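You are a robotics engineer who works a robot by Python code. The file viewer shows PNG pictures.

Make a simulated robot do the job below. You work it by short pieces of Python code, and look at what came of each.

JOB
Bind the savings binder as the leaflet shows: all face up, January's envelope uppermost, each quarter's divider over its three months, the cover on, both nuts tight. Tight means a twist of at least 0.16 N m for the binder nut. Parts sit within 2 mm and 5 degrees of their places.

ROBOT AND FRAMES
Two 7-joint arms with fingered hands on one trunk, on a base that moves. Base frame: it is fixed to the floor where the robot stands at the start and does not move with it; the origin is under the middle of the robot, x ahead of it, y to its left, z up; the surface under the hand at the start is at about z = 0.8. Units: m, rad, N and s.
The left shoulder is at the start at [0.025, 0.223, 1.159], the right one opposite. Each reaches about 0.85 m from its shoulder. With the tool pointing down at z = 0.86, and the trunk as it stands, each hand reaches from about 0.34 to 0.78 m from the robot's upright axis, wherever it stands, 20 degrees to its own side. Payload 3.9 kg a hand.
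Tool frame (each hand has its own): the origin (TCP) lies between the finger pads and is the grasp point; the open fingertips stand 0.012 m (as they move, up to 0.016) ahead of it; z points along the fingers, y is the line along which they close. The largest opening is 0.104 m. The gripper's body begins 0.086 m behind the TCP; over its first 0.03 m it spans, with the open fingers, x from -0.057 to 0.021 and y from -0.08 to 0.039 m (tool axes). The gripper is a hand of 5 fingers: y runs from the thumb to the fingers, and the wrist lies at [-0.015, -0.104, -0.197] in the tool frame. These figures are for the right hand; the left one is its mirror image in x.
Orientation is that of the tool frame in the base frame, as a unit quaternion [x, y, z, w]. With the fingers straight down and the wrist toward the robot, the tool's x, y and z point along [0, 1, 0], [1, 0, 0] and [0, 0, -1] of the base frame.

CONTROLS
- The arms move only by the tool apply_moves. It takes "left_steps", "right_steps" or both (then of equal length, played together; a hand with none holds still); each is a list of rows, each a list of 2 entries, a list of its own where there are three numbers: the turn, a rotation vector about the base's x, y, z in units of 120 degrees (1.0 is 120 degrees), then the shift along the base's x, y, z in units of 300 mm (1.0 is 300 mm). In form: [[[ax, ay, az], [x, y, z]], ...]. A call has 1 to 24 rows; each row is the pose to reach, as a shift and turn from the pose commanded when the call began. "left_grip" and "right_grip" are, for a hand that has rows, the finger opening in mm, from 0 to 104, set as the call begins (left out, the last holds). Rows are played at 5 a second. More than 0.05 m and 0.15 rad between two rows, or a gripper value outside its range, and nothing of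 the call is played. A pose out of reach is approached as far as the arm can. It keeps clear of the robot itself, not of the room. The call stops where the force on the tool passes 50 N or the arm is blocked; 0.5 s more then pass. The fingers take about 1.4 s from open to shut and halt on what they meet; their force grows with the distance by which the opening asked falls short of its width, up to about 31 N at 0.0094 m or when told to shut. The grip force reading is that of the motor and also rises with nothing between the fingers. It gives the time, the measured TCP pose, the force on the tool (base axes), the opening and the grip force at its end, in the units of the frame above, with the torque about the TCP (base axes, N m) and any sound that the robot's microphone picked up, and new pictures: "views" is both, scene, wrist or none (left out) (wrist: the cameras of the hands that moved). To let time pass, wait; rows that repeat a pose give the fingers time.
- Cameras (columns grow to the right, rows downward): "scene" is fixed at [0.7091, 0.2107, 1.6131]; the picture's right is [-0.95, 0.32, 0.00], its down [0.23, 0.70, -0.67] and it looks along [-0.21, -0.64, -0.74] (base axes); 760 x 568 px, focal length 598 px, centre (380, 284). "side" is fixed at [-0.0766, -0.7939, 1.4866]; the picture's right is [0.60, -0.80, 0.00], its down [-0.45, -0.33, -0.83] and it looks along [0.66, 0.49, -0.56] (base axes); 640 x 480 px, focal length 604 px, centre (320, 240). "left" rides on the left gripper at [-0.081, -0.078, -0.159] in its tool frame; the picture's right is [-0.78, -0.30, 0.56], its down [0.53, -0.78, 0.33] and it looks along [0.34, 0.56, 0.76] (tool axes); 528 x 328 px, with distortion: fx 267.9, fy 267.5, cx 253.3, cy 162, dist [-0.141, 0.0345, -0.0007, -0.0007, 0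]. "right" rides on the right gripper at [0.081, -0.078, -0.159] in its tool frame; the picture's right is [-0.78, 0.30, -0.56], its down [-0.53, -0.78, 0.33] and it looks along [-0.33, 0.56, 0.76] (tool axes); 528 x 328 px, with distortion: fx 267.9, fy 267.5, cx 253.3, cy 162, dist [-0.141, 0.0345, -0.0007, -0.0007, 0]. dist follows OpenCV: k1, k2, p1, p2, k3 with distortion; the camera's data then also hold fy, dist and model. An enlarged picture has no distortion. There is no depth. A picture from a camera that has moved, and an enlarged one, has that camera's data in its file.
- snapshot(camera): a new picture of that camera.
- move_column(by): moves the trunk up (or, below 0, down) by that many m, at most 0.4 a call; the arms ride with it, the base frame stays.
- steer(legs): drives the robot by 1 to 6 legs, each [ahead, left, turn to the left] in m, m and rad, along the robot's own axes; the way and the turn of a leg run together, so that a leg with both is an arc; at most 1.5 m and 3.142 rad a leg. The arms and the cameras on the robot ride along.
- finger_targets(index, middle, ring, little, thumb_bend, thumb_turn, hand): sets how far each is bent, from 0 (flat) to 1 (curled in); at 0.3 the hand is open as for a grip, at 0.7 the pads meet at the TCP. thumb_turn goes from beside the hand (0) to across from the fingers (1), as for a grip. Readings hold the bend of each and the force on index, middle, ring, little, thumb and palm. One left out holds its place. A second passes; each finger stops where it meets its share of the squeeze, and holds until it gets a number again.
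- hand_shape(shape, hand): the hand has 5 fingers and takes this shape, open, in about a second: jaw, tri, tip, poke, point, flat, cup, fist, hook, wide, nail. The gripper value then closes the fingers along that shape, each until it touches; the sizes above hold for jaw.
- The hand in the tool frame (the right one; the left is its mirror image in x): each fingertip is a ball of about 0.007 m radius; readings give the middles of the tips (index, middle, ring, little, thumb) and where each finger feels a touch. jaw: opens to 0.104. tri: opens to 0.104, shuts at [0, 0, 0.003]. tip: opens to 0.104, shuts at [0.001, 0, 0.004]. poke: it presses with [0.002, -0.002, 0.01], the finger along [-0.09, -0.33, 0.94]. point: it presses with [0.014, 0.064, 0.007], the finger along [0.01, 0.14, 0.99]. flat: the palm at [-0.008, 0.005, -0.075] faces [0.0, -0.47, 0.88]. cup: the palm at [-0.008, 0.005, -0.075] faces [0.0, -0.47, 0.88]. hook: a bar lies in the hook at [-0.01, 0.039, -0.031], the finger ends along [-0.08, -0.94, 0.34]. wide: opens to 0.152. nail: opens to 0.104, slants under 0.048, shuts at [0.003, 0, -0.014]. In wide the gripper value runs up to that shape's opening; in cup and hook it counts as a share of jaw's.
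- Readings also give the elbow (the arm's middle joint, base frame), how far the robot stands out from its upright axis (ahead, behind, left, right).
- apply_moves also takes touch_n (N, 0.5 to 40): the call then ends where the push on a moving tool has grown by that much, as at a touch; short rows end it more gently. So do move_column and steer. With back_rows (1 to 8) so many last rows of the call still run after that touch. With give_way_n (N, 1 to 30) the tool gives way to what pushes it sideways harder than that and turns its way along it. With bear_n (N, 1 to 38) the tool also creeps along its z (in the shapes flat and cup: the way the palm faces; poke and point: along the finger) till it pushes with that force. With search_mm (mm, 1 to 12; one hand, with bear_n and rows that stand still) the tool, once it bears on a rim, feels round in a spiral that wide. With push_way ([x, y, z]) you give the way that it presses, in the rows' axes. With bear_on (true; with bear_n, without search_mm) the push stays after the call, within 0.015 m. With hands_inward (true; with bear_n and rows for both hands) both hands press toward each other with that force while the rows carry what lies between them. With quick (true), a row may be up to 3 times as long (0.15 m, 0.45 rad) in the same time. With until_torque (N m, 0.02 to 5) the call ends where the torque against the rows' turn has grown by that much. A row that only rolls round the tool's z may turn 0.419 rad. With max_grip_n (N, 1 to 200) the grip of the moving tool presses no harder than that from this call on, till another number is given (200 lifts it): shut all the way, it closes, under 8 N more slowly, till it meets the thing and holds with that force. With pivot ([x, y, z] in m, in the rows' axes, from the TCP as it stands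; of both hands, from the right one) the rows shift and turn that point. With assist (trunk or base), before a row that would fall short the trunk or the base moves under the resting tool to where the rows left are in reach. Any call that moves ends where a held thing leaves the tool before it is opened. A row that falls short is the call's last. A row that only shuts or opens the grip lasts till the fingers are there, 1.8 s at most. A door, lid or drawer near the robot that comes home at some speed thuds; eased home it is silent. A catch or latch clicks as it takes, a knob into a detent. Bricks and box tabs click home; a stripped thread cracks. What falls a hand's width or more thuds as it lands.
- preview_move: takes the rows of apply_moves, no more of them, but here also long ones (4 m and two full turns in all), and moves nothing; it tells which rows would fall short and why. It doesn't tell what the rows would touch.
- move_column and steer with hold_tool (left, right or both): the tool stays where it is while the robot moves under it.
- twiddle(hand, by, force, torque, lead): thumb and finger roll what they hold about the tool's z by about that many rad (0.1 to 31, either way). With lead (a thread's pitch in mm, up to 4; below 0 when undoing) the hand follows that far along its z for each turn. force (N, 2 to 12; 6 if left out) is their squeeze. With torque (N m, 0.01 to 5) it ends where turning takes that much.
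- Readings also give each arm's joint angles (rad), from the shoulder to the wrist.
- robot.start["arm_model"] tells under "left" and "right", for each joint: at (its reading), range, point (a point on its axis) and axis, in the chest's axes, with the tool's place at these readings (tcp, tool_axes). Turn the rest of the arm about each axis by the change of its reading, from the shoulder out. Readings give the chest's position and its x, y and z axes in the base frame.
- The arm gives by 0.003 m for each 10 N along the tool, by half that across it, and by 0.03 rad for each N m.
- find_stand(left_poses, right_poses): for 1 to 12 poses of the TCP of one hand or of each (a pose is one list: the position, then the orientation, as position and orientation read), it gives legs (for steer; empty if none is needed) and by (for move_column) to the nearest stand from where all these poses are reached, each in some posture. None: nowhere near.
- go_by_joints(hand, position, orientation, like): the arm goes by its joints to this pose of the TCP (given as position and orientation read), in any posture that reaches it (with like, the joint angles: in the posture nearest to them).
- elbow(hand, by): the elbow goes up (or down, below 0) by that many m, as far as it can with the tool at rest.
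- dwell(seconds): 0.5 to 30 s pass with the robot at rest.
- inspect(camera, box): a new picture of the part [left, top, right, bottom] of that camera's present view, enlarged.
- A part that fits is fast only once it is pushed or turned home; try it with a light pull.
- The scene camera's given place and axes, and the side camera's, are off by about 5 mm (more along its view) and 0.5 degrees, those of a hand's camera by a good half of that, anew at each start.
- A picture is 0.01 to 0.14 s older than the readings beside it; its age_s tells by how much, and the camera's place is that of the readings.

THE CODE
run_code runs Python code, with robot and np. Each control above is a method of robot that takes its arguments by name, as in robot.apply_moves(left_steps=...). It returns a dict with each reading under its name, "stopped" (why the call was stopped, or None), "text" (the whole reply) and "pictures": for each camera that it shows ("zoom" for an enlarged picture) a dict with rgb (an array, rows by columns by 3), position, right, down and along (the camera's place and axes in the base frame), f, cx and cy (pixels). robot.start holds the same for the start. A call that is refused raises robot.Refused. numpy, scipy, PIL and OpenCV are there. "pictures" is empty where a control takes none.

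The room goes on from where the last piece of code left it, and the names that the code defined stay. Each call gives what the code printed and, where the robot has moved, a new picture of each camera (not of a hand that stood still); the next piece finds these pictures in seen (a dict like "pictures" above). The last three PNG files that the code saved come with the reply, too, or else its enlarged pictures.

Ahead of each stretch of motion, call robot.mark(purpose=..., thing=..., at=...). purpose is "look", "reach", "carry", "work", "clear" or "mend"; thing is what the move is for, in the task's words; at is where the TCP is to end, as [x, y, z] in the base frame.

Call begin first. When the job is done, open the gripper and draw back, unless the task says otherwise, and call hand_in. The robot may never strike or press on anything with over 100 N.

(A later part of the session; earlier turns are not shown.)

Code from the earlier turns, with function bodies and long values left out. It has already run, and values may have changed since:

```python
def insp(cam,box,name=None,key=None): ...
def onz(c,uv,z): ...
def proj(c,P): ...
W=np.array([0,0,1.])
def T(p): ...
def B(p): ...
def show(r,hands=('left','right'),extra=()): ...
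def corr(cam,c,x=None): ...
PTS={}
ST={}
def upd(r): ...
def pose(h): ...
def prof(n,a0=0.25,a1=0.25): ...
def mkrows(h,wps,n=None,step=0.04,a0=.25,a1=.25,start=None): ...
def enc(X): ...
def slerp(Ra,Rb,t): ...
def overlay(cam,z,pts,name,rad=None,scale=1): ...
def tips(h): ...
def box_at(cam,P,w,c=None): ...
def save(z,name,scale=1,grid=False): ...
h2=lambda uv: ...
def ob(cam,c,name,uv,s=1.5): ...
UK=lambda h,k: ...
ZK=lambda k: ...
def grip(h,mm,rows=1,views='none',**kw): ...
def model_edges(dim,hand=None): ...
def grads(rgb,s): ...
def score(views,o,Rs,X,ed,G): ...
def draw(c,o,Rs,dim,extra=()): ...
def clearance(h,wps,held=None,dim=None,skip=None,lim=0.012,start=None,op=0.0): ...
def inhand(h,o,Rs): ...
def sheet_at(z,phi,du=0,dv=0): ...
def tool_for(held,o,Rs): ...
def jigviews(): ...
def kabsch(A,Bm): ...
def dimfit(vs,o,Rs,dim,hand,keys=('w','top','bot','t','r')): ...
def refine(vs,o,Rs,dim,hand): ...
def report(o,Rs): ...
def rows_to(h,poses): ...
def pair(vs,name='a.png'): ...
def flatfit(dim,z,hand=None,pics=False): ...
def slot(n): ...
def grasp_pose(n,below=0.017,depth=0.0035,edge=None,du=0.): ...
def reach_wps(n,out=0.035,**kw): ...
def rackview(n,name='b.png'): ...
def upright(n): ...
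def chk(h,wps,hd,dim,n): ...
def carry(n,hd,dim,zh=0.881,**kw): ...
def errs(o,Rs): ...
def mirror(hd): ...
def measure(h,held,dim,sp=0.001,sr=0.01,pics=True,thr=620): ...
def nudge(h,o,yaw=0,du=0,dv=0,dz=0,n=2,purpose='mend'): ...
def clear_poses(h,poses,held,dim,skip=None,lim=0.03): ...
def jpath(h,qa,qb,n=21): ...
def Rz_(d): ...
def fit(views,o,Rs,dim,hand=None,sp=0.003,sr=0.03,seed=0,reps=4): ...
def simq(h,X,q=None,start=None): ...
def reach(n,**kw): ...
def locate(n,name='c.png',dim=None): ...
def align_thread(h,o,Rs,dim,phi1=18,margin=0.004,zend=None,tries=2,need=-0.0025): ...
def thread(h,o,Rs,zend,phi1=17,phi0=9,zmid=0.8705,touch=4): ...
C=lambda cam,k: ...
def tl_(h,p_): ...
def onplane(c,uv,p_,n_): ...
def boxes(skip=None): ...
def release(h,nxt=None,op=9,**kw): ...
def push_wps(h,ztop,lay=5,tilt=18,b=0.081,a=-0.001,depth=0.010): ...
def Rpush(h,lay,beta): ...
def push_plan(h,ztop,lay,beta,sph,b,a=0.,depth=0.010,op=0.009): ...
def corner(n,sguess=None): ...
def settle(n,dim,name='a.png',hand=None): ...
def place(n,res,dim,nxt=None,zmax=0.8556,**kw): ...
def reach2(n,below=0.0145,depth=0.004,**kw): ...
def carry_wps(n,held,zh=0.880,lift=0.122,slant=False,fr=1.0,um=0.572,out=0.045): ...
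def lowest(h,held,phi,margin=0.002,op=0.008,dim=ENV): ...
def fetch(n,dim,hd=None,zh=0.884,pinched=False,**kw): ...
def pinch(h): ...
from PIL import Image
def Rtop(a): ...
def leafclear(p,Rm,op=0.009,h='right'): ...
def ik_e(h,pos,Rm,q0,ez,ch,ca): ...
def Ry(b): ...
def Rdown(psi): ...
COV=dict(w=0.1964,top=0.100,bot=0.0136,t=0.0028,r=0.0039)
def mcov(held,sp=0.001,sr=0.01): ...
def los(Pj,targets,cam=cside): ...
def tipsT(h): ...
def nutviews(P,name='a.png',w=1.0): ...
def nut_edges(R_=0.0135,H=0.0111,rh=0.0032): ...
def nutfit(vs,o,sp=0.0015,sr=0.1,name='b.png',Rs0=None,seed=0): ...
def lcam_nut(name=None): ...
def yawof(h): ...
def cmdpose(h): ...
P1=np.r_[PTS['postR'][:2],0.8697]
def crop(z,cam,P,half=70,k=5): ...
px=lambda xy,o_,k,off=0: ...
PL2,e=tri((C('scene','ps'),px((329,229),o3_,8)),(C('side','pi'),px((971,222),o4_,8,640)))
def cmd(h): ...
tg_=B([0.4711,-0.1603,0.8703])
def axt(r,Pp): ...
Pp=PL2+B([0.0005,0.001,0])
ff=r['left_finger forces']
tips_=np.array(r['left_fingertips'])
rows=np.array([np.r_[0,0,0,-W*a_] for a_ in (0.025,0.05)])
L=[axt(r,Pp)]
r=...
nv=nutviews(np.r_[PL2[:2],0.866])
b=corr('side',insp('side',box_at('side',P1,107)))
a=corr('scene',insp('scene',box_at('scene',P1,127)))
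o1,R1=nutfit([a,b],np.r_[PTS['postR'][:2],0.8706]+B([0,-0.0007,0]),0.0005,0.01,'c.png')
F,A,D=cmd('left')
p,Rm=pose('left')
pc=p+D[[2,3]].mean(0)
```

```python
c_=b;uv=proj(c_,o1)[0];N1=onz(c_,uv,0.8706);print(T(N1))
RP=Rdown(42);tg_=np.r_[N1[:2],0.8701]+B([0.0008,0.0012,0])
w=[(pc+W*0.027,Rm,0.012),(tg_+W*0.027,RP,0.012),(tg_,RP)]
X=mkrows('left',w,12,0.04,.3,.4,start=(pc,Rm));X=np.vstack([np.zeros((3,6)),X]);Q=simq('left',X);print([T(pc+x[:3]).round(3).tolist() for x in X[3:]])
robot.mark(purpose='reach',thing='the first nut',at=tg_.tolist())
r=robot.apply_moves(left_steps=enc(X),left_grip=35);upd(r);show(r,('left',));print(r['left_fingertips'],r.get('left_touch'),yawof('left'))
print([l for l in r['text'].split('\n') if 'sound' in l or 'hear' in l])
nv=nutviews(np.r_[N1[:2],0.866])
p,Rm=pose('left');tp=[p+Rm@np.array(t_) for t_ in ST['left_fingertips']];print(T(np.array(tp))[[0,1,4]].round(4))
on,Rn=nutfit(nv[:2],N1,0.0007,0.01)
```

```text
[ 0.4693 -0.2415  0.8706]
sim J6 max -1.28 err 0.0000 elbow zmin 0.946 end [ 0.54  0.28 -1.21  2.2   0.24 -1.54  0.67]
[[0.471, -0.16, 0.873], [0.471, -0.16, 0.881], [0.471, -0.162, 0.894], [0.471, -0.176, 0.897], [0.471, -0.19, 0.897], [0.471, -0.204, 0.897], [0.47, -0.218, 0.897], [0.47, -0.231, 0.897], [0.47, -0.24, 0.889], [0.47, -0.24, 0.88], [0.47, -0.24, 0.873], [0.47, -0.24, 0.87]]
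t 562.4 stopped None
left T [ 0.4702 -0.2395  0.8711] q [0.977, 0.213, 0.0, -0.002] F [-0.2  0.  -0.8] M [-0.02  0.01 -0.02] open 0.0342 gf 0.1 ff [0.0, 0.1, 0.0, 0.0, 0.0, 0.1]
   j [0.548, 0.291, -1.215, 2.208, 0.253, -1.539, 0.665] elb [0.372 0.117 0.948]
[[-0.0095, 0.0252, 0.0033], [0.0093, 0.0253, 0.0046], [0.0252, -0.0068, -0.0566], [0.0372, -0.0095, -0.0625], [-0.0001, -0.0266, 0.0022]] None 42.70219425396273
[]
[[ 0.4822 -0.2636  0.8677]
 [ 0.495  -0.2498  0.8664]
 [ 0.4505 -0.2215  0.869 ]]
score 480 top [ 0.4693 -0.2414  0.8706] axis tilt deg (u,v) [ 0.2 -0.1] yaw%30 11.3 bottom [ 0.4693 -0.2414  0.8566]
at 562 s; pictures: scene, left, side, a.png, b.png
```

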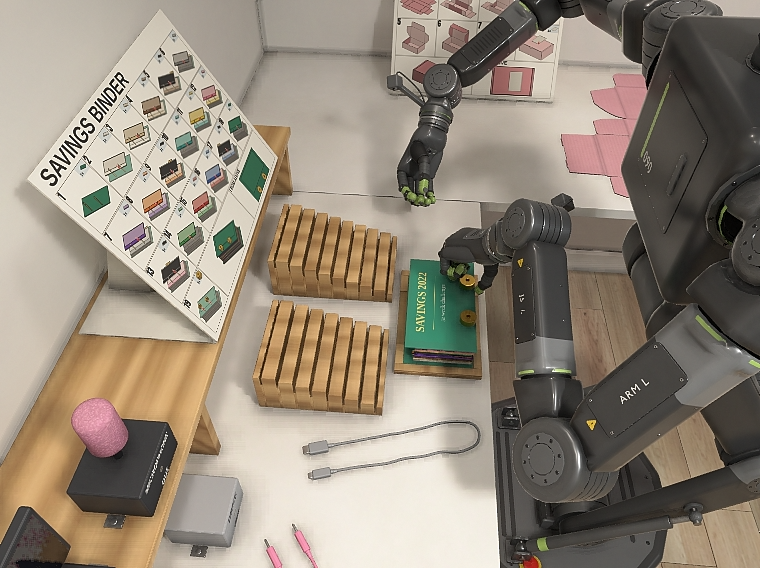

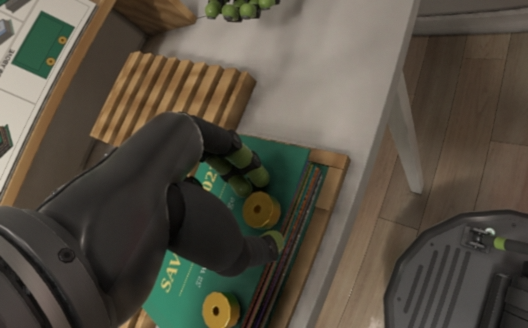

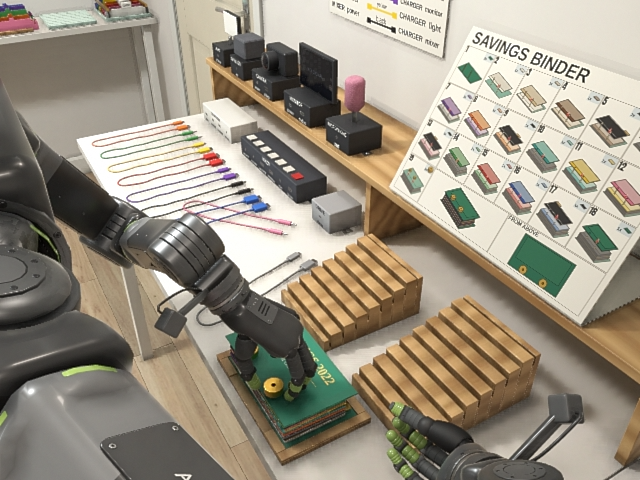

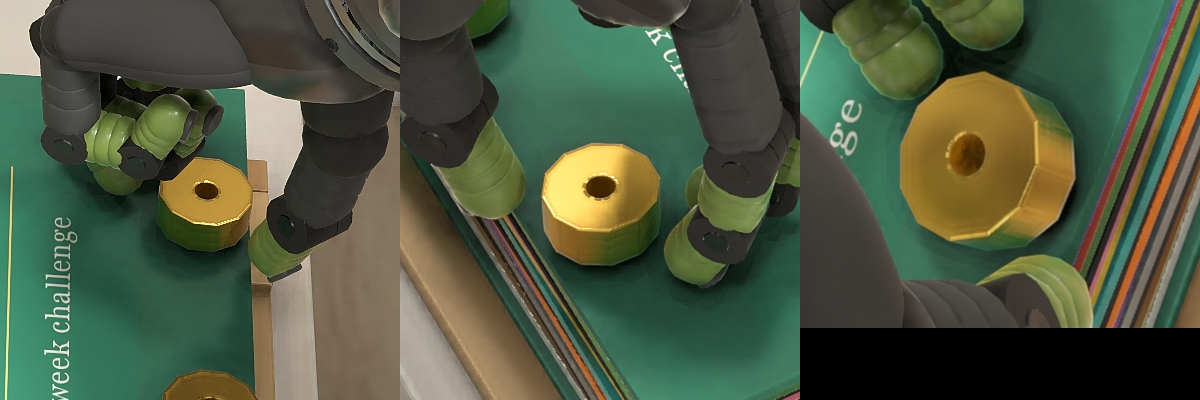

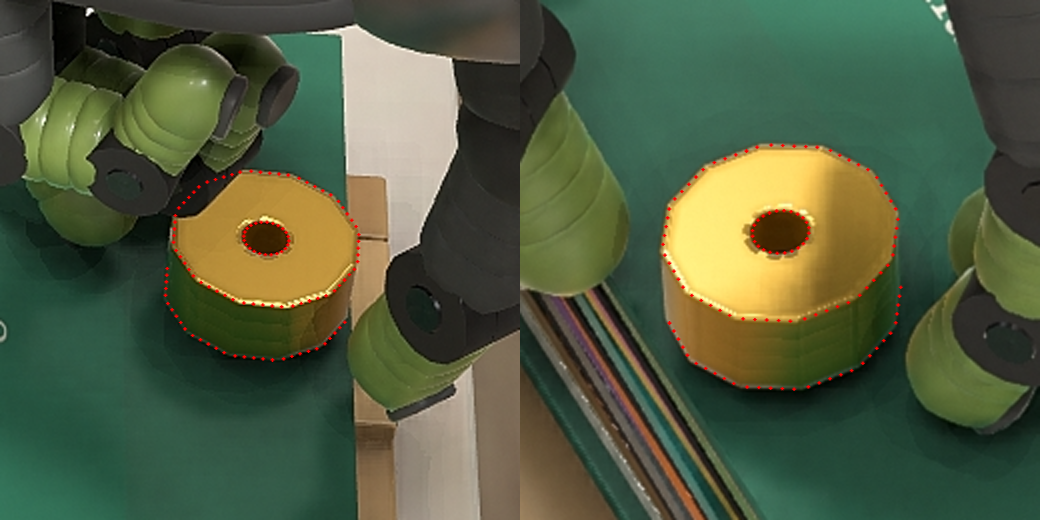

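```python
robot.mark(purpose='work',thing='the first nut',at=tg_.tolist())
r=robot.apply_moves(left_steps=enc(np.array([np.r_[-W*0.0008,0,0,0]]*5)),left_grip=0,max_grip_n=24);upd(r);show(r,('left',));print(r['left_fingertips'],r.get('left_touch'))
Pp=N1+B([0.0005,0.001,0]);print('Mz',axt(r,Pp))
ff=r['left_finger forces'];tips_=np.array(r['left_fingertips'])
if min(ff[0],ff[1])>6 and abs(tips_[4,0])<0.005:
    y0=yawof('left')
    rows=np.array([np.r_[0,0,0,-W*a_] for a_ in np.arange(1,11)*0.033])
    r=robot.apply_moves(left_steps=enc(rows),until_torque=0.21);upd(r);show(r,('left',));L=[axt(r,Pp)];print(r['left_fingertips'],r.get('left_touch'),'turned',yawof('left')-y0)
    print([l for l in r['text'].split('\n') if 'sound' in l or 'hear' in l])
    for i in range(2):
        r=robot.dwell(seconds=0.5);upd(r);L.append(axt(r,Pp))
    print(L)
nv=nutviews(np.r_[N1[:2],0.866])
on,Rn=nutfit(nv[:2],N1,0.0007,0.01)
```

```text
t 564.4 stopped None
left T [ 0.4689 -0.2406  0.8705] q [0.977, 0.213, 0.001, 0.0] F [-1.   0.3  0.7] M [ 0.01  0.03 -0.01] open 0.016 gf 16.9 ff [10.8, 8.1, 0.1, 0.1, 18.9, 0.1]
   j [0.546, 0.293, -1.215, 2.208, 0.253, -1.534, 0.663] elb [0.371 0.121 0.947]
[[-0.0094, 0.0152, 0.0041], [0.0084, 0.0157, 0.0018], [0.0239, -0.0066, -0.0638], [0.0366, -0.0067, -0.0693], [0.0016, -0.0165, 0.003]] [[-0.007, 0.0121, 0.0043], [0.0067, 0.011, 0.0029], None, None, [0.0001, -0.0139, 0.0029]]
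Mz (-0.01, -0.01)
t 567.0 stopped None
left T [ 0.4713 -0.2391  0.8701] q [0.998, 0.056, 0.002, -0.001] F [ 1.5  2.7 -0.1] M [ 0.   -0.01  0.17] open 0.0148 gf 23.9 ff [11.2, 14.7, 0.1, 0.1, 23.6, 0.0]
   j [0.632, 0.368, -1.21, 2.173, 0.52, -1.356, 0.386] elb [0.39  0.142 0.971]
[[-0.0101, 0.0151, 0.0046], [0.0105, 0.0131, 0.0029], [0.0251, -0.0043, -0.0659], [0.0366, -0.0058, -0.0697], [-0.0033, -0.0152, 0.0031]] [[-0.0068, 0.0106, 0.0042], [0.0068, 0.0101, 0.004], None, None, [-0.0041, -0.0122, 0.0031]] turned 18.17422624109063
[]
[(0.17, 0.172), (0.2, 0.202), (0.27, 0.272)]
score 360 top [ 0.469  -0.2417  0.8706] axis tilt deg (u,v) [ 0.5 -0.4] yaw%30 11.0 bottom [ 0.4689 -0.2416  0.8566]
at 568 s; pictures: scene, left, side, a.png, b.png
```

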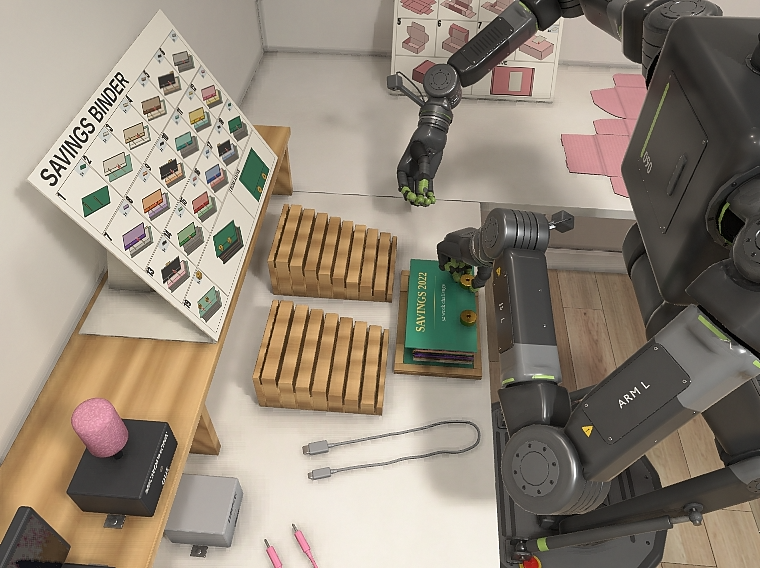

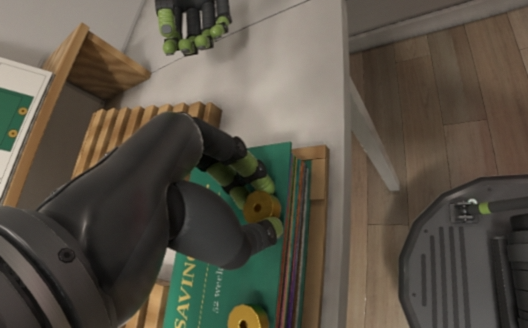

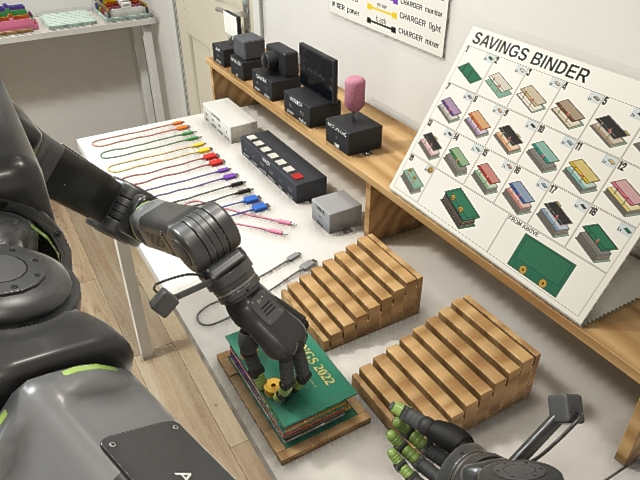

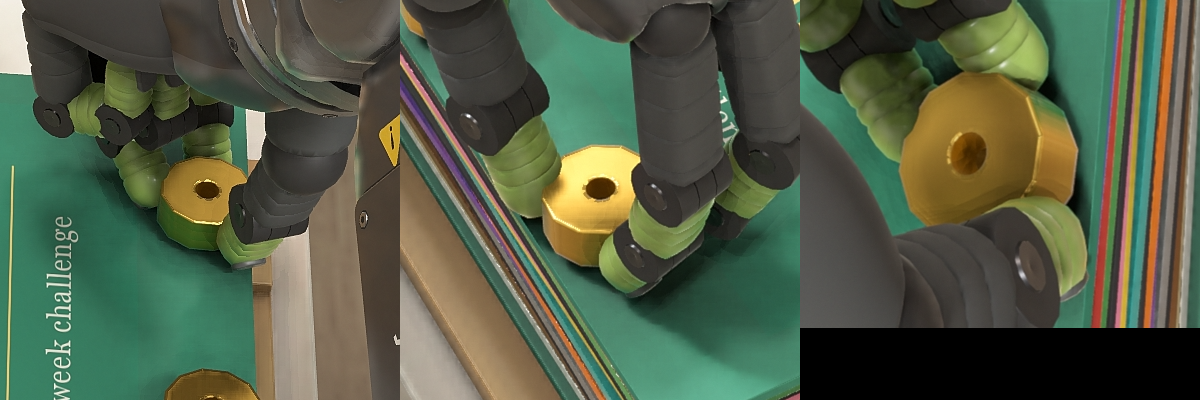

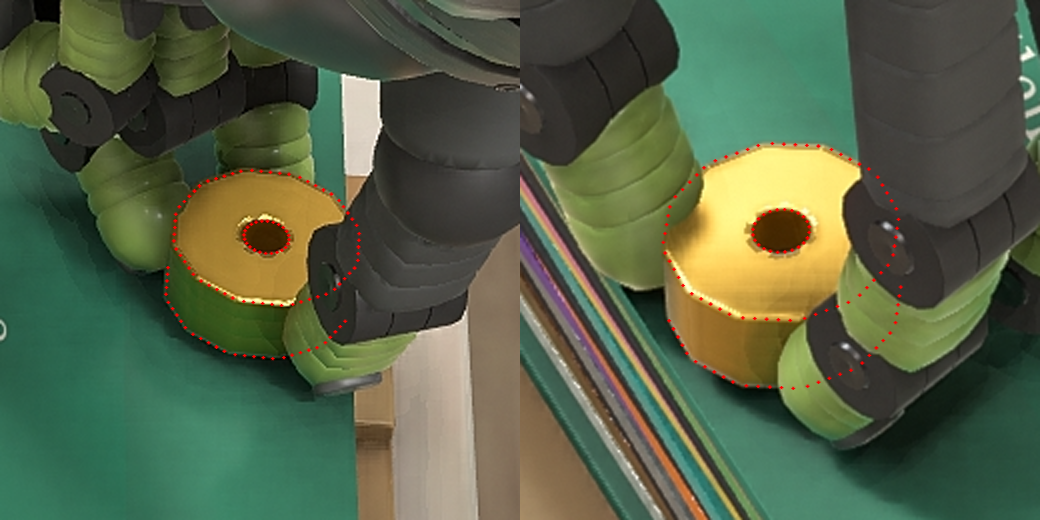

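```python
for i in range(3):
    r=robot.dwell(seconds=0.5);upd(r);L.append(axt(r,Pp))
m=np.mean([l[1] for l in L]);print(L,m)
if m>0.19:
    p,Rm=pose('left');pe=B([0.50,0.02,0.96]);Re=Rdown(55)
    w=[(p+W*0.05,Rm,0.025),(pe,Re)]
    X=mkrows('left',w,None,0.042,.35,.35);X=np.vstack([np.zeros((3,6)),X]);Q=simq('left',X);print(len(X),Q[:,3].max())
    if Q[:,3].max()<2.49:
        robot.mark(purpose='clear',thing='the binder',at=pe.tolist())
        r=robot.apply_moves(left_steps=enc(X),left_grip=60);upd(r);show(r,('left',));print([l for l in r['text'].split('\n') if 'sound' in l or 'hear' in l])
```

```text
[(0.17, 0.172), (0.2, 0.202), (0.27, 0.272), (0.28, 0.283), (0.28, 0.283), (0.26, 0.262)] 0.24566666666666667
sim J6 max -1.01 err 0.0000 elbow zmin 0.968 end [ 0.54  1.29 -0.69  2.4   1.29 -1.01  0.03]
14 2.439974763945389
t 574.6 stopped None
left T [0.5    0.018  0.9601] q [0.995, 0.1, 0.001, 0.003] F [-0.2 -0.1 -0.6] M [-0.01 -0.02  0.  ] open 0.0617 gf 0.1 ff [0.0, 0.1, 0.0, 0.0, 0.0, 0.1]
   j [0.545, 1.299, -0.7, 2.4, 1.299, -0.991, 0.005] elb [0.265 0.354 1.141]
[]
at 575 s; pictures: scene, left, side
```

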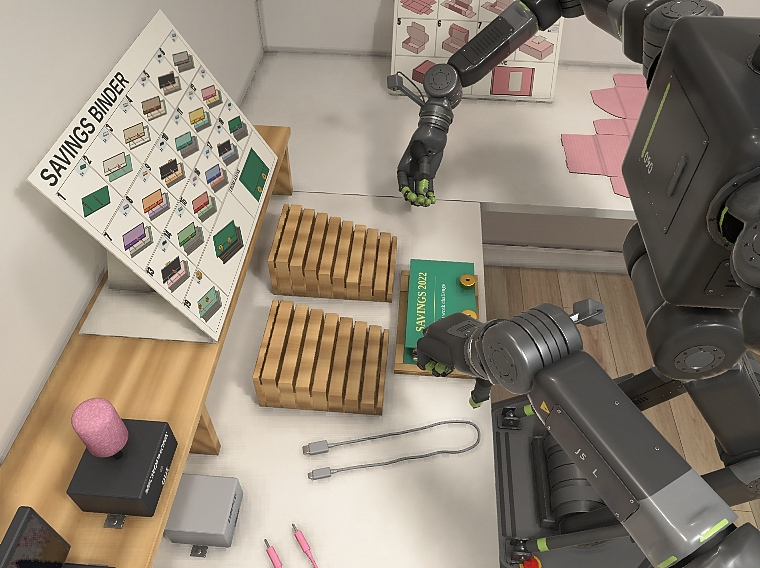

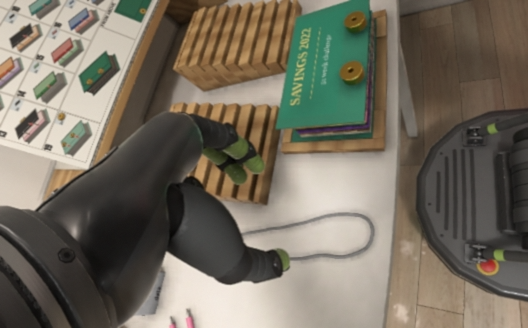

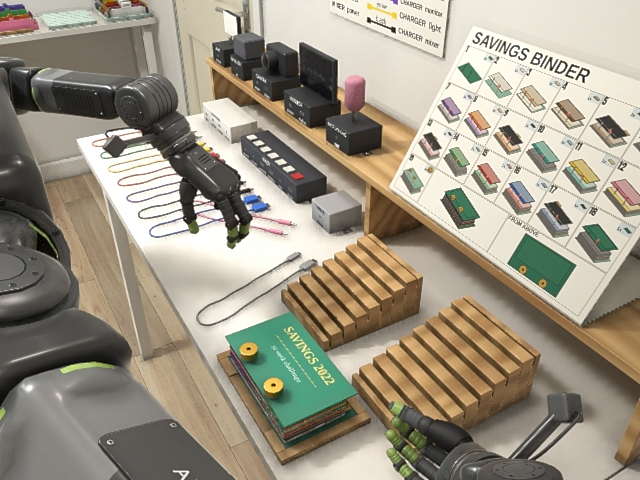

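```python
vs=[corr('scene',insp('scene',box_at('scene',B([0.51,-0.2,0.86]),165))),corr('side',insp('side',box_at('side',B([0.51,-0.2,0.85]),195)))]
Ns=[]
for P_ in (np.r_[PL2[:2],0.8706],N1):
    a=corr('scene',insp('scene',box_at('scene',P_,127)));b=corr('side',insp('side',box_at('side',P_,107)))
    o_,R_=nutfit([a,b],P_,0.0006,0.01,'c.png');Ns.append(o_)
sl=robot.snapshot(camera='left')['pictures']['left'];zl=insp('left',box_at('left',B([0.51,-0.17,0.84]),190,sl))
o,Rs=sheet_at(0.8539,0);o,Rs,sc=fit(vs,o,Rs,COV,None,0.0006,0.004);o,Rs,sc=refine(vs,o,Rs,COV,None);print(sc,o[2]);report(o,Rs)
print('cover holes - nuts',[T(o+Rs[:,1]*0.04*s_-n_)[:2].round(4) for s_,n_ in zip((1,-1),Ns)])
Image.fromarray(draw(vs[1],o,Rs,COV)).save('a.png');save(zl,'b.png',2)
s2=robot.snapshot(camera='side')['pictures']['side'];s1=robot.snapshot(camera='scene')['pictures']['scene']
st0=robot.start['pictures']
Image.fromarray(np.vstack([np.hstack([st0['scene']['rgb'],s1['rgb']]),np.pad(np.hstack([st0['side']['rgb'],s2['rgb']]),((0,0),(0,240),(0,0)))])).save('c.png')
```

```text
score 358 top [ 0.4695 -0.1614  0.8707] axis tilt deg (u,v) [-1.   0.2] yaw%30 9.5 bottom [ 0.4697 -0.1614  0.8567]
score 479 top [ 0.469  -0.2418  0.8706] axis tilt deg (u,v) [0.1 0.2] yaw%30 10.3 bottom [ 0.469  -0.2418  0.8566]
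593.3787953588462 0.8536237716925672
holes-posts mm L [ -1.3  -0.1 -11.4] R [ -1.3  -0.1 -11.5] phi 0.1 psi -0.0 yaw -0.0
cover holes - nuts [array([-0.0007,  0.0002]), array([-0.0006,  0.0006])]
at 575 s; pictures: a.png, b.png, c.png
```

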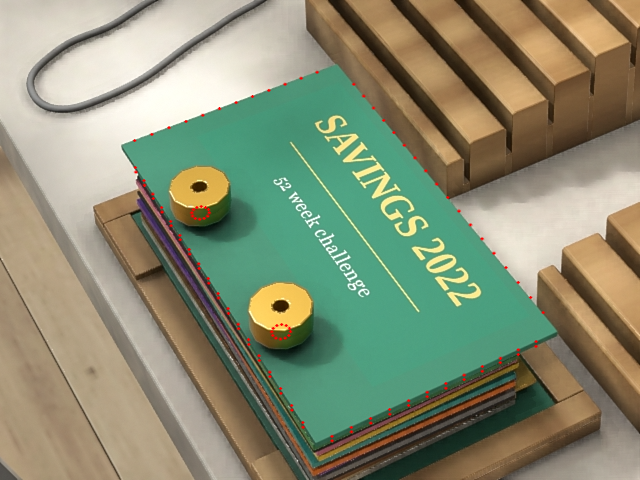

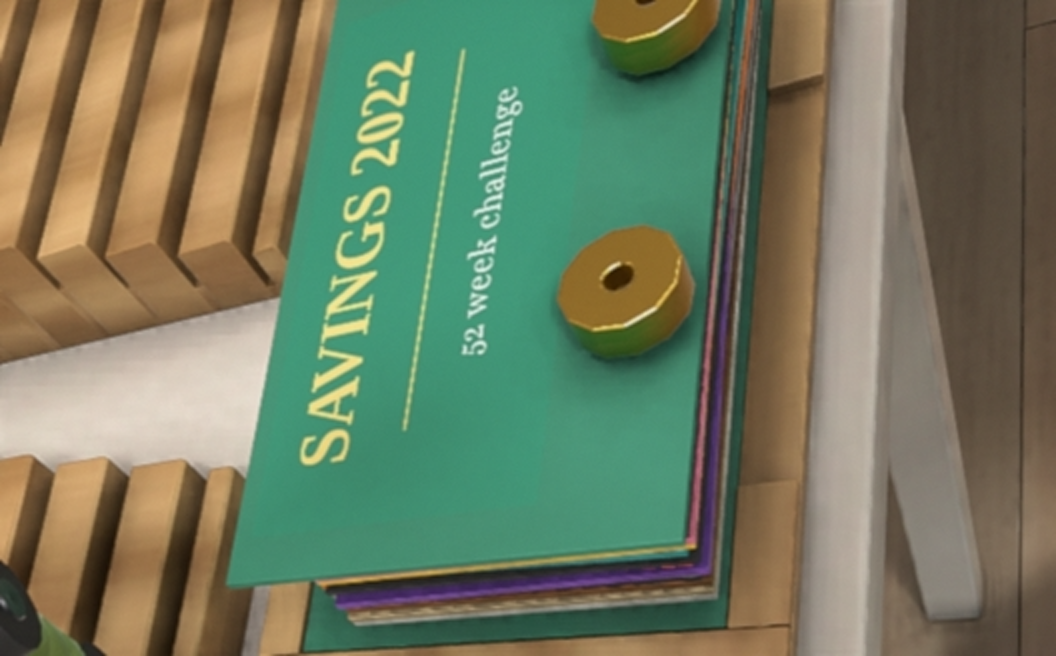

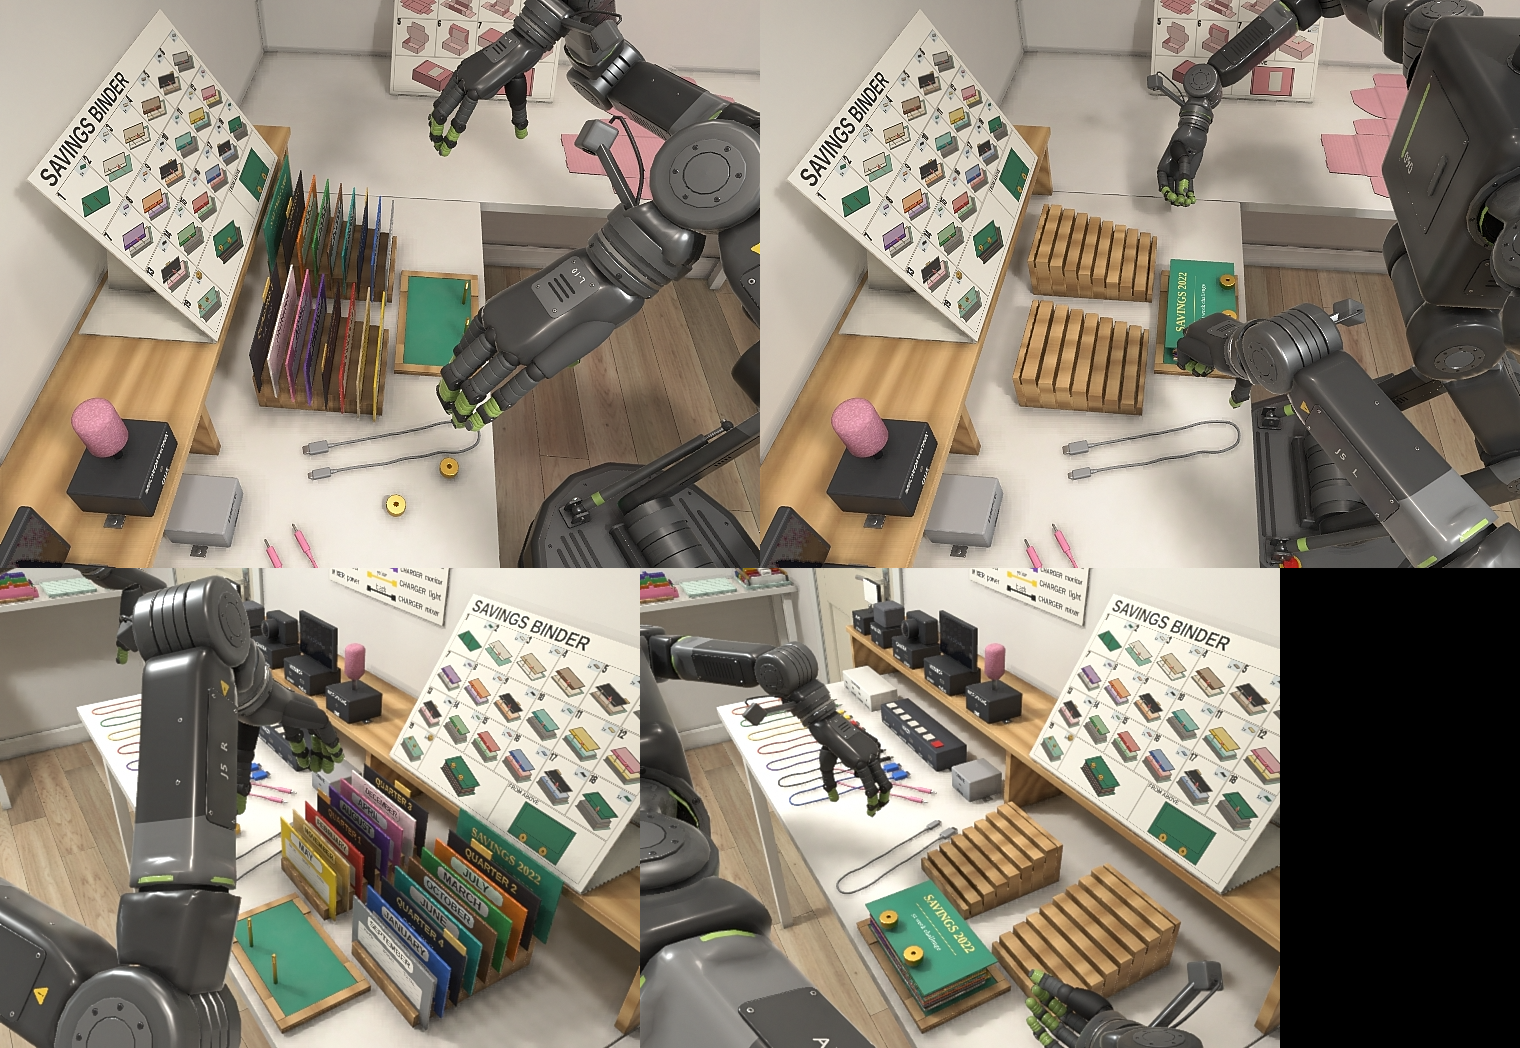

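```python
p,Rm=pose('right');print(clearance('right',[(p+W*0.001,Rm)],op=0.05,lim=0.03))
robot.mark(purpose='clear',thing='the binder',at=p.tolist())
r=grip('right',50);show(r,('left','right'))
```

```text
{}
t 576.3 stopped None
left T [0.4998 0.0181 0.96  ] q [0.995, 0.1, 0.0, 0.003] F [-0.3 -0.6  0.2] M [ 0.02 -0.02  0.02] open 0.0617 gf 0.0 ff [0.0, 0.0, 0.0, 0.0, 0.1, 0.0]
   j [0.545, 1.299, -0.7, 2.4, 1.299, -0.991, 0.005] elb [0.269 0.354 1.14 ]
right T [ 0.5607 -0.4016  0.9231] q [0.73, 0.101, 0.249, -0.628] F [-0.6 -0.5  0.6] M [-0.   -0.04  0.01] open 0.0494 gf 0.0 ff [0.0, 0.0, 0.0, 0.1, 0.2, 0.1]
   j [1.292, 1.316, -1.868, 1.796, 2.559, -0.665, 0.813] elb [ 0.296 -0.714  1.185]
at 576 s; pictures: scene, right, side
```

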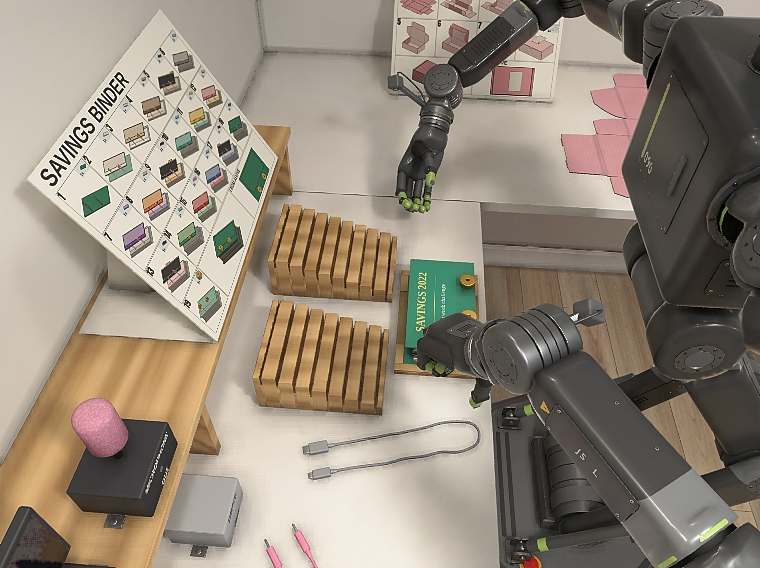

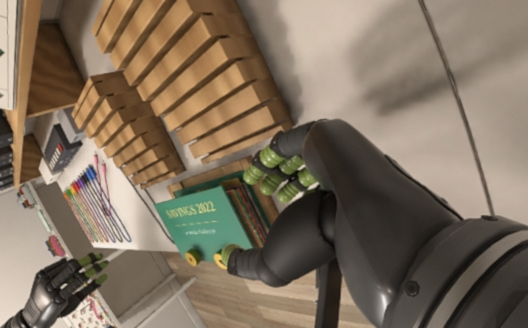

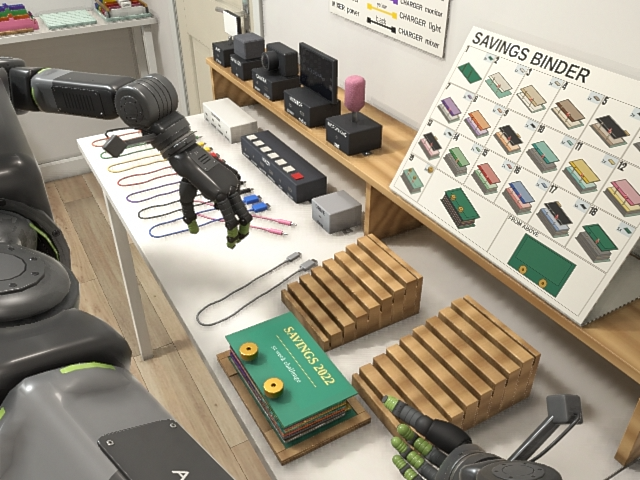

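Request:
hand_in()

```text
Handed in.
```

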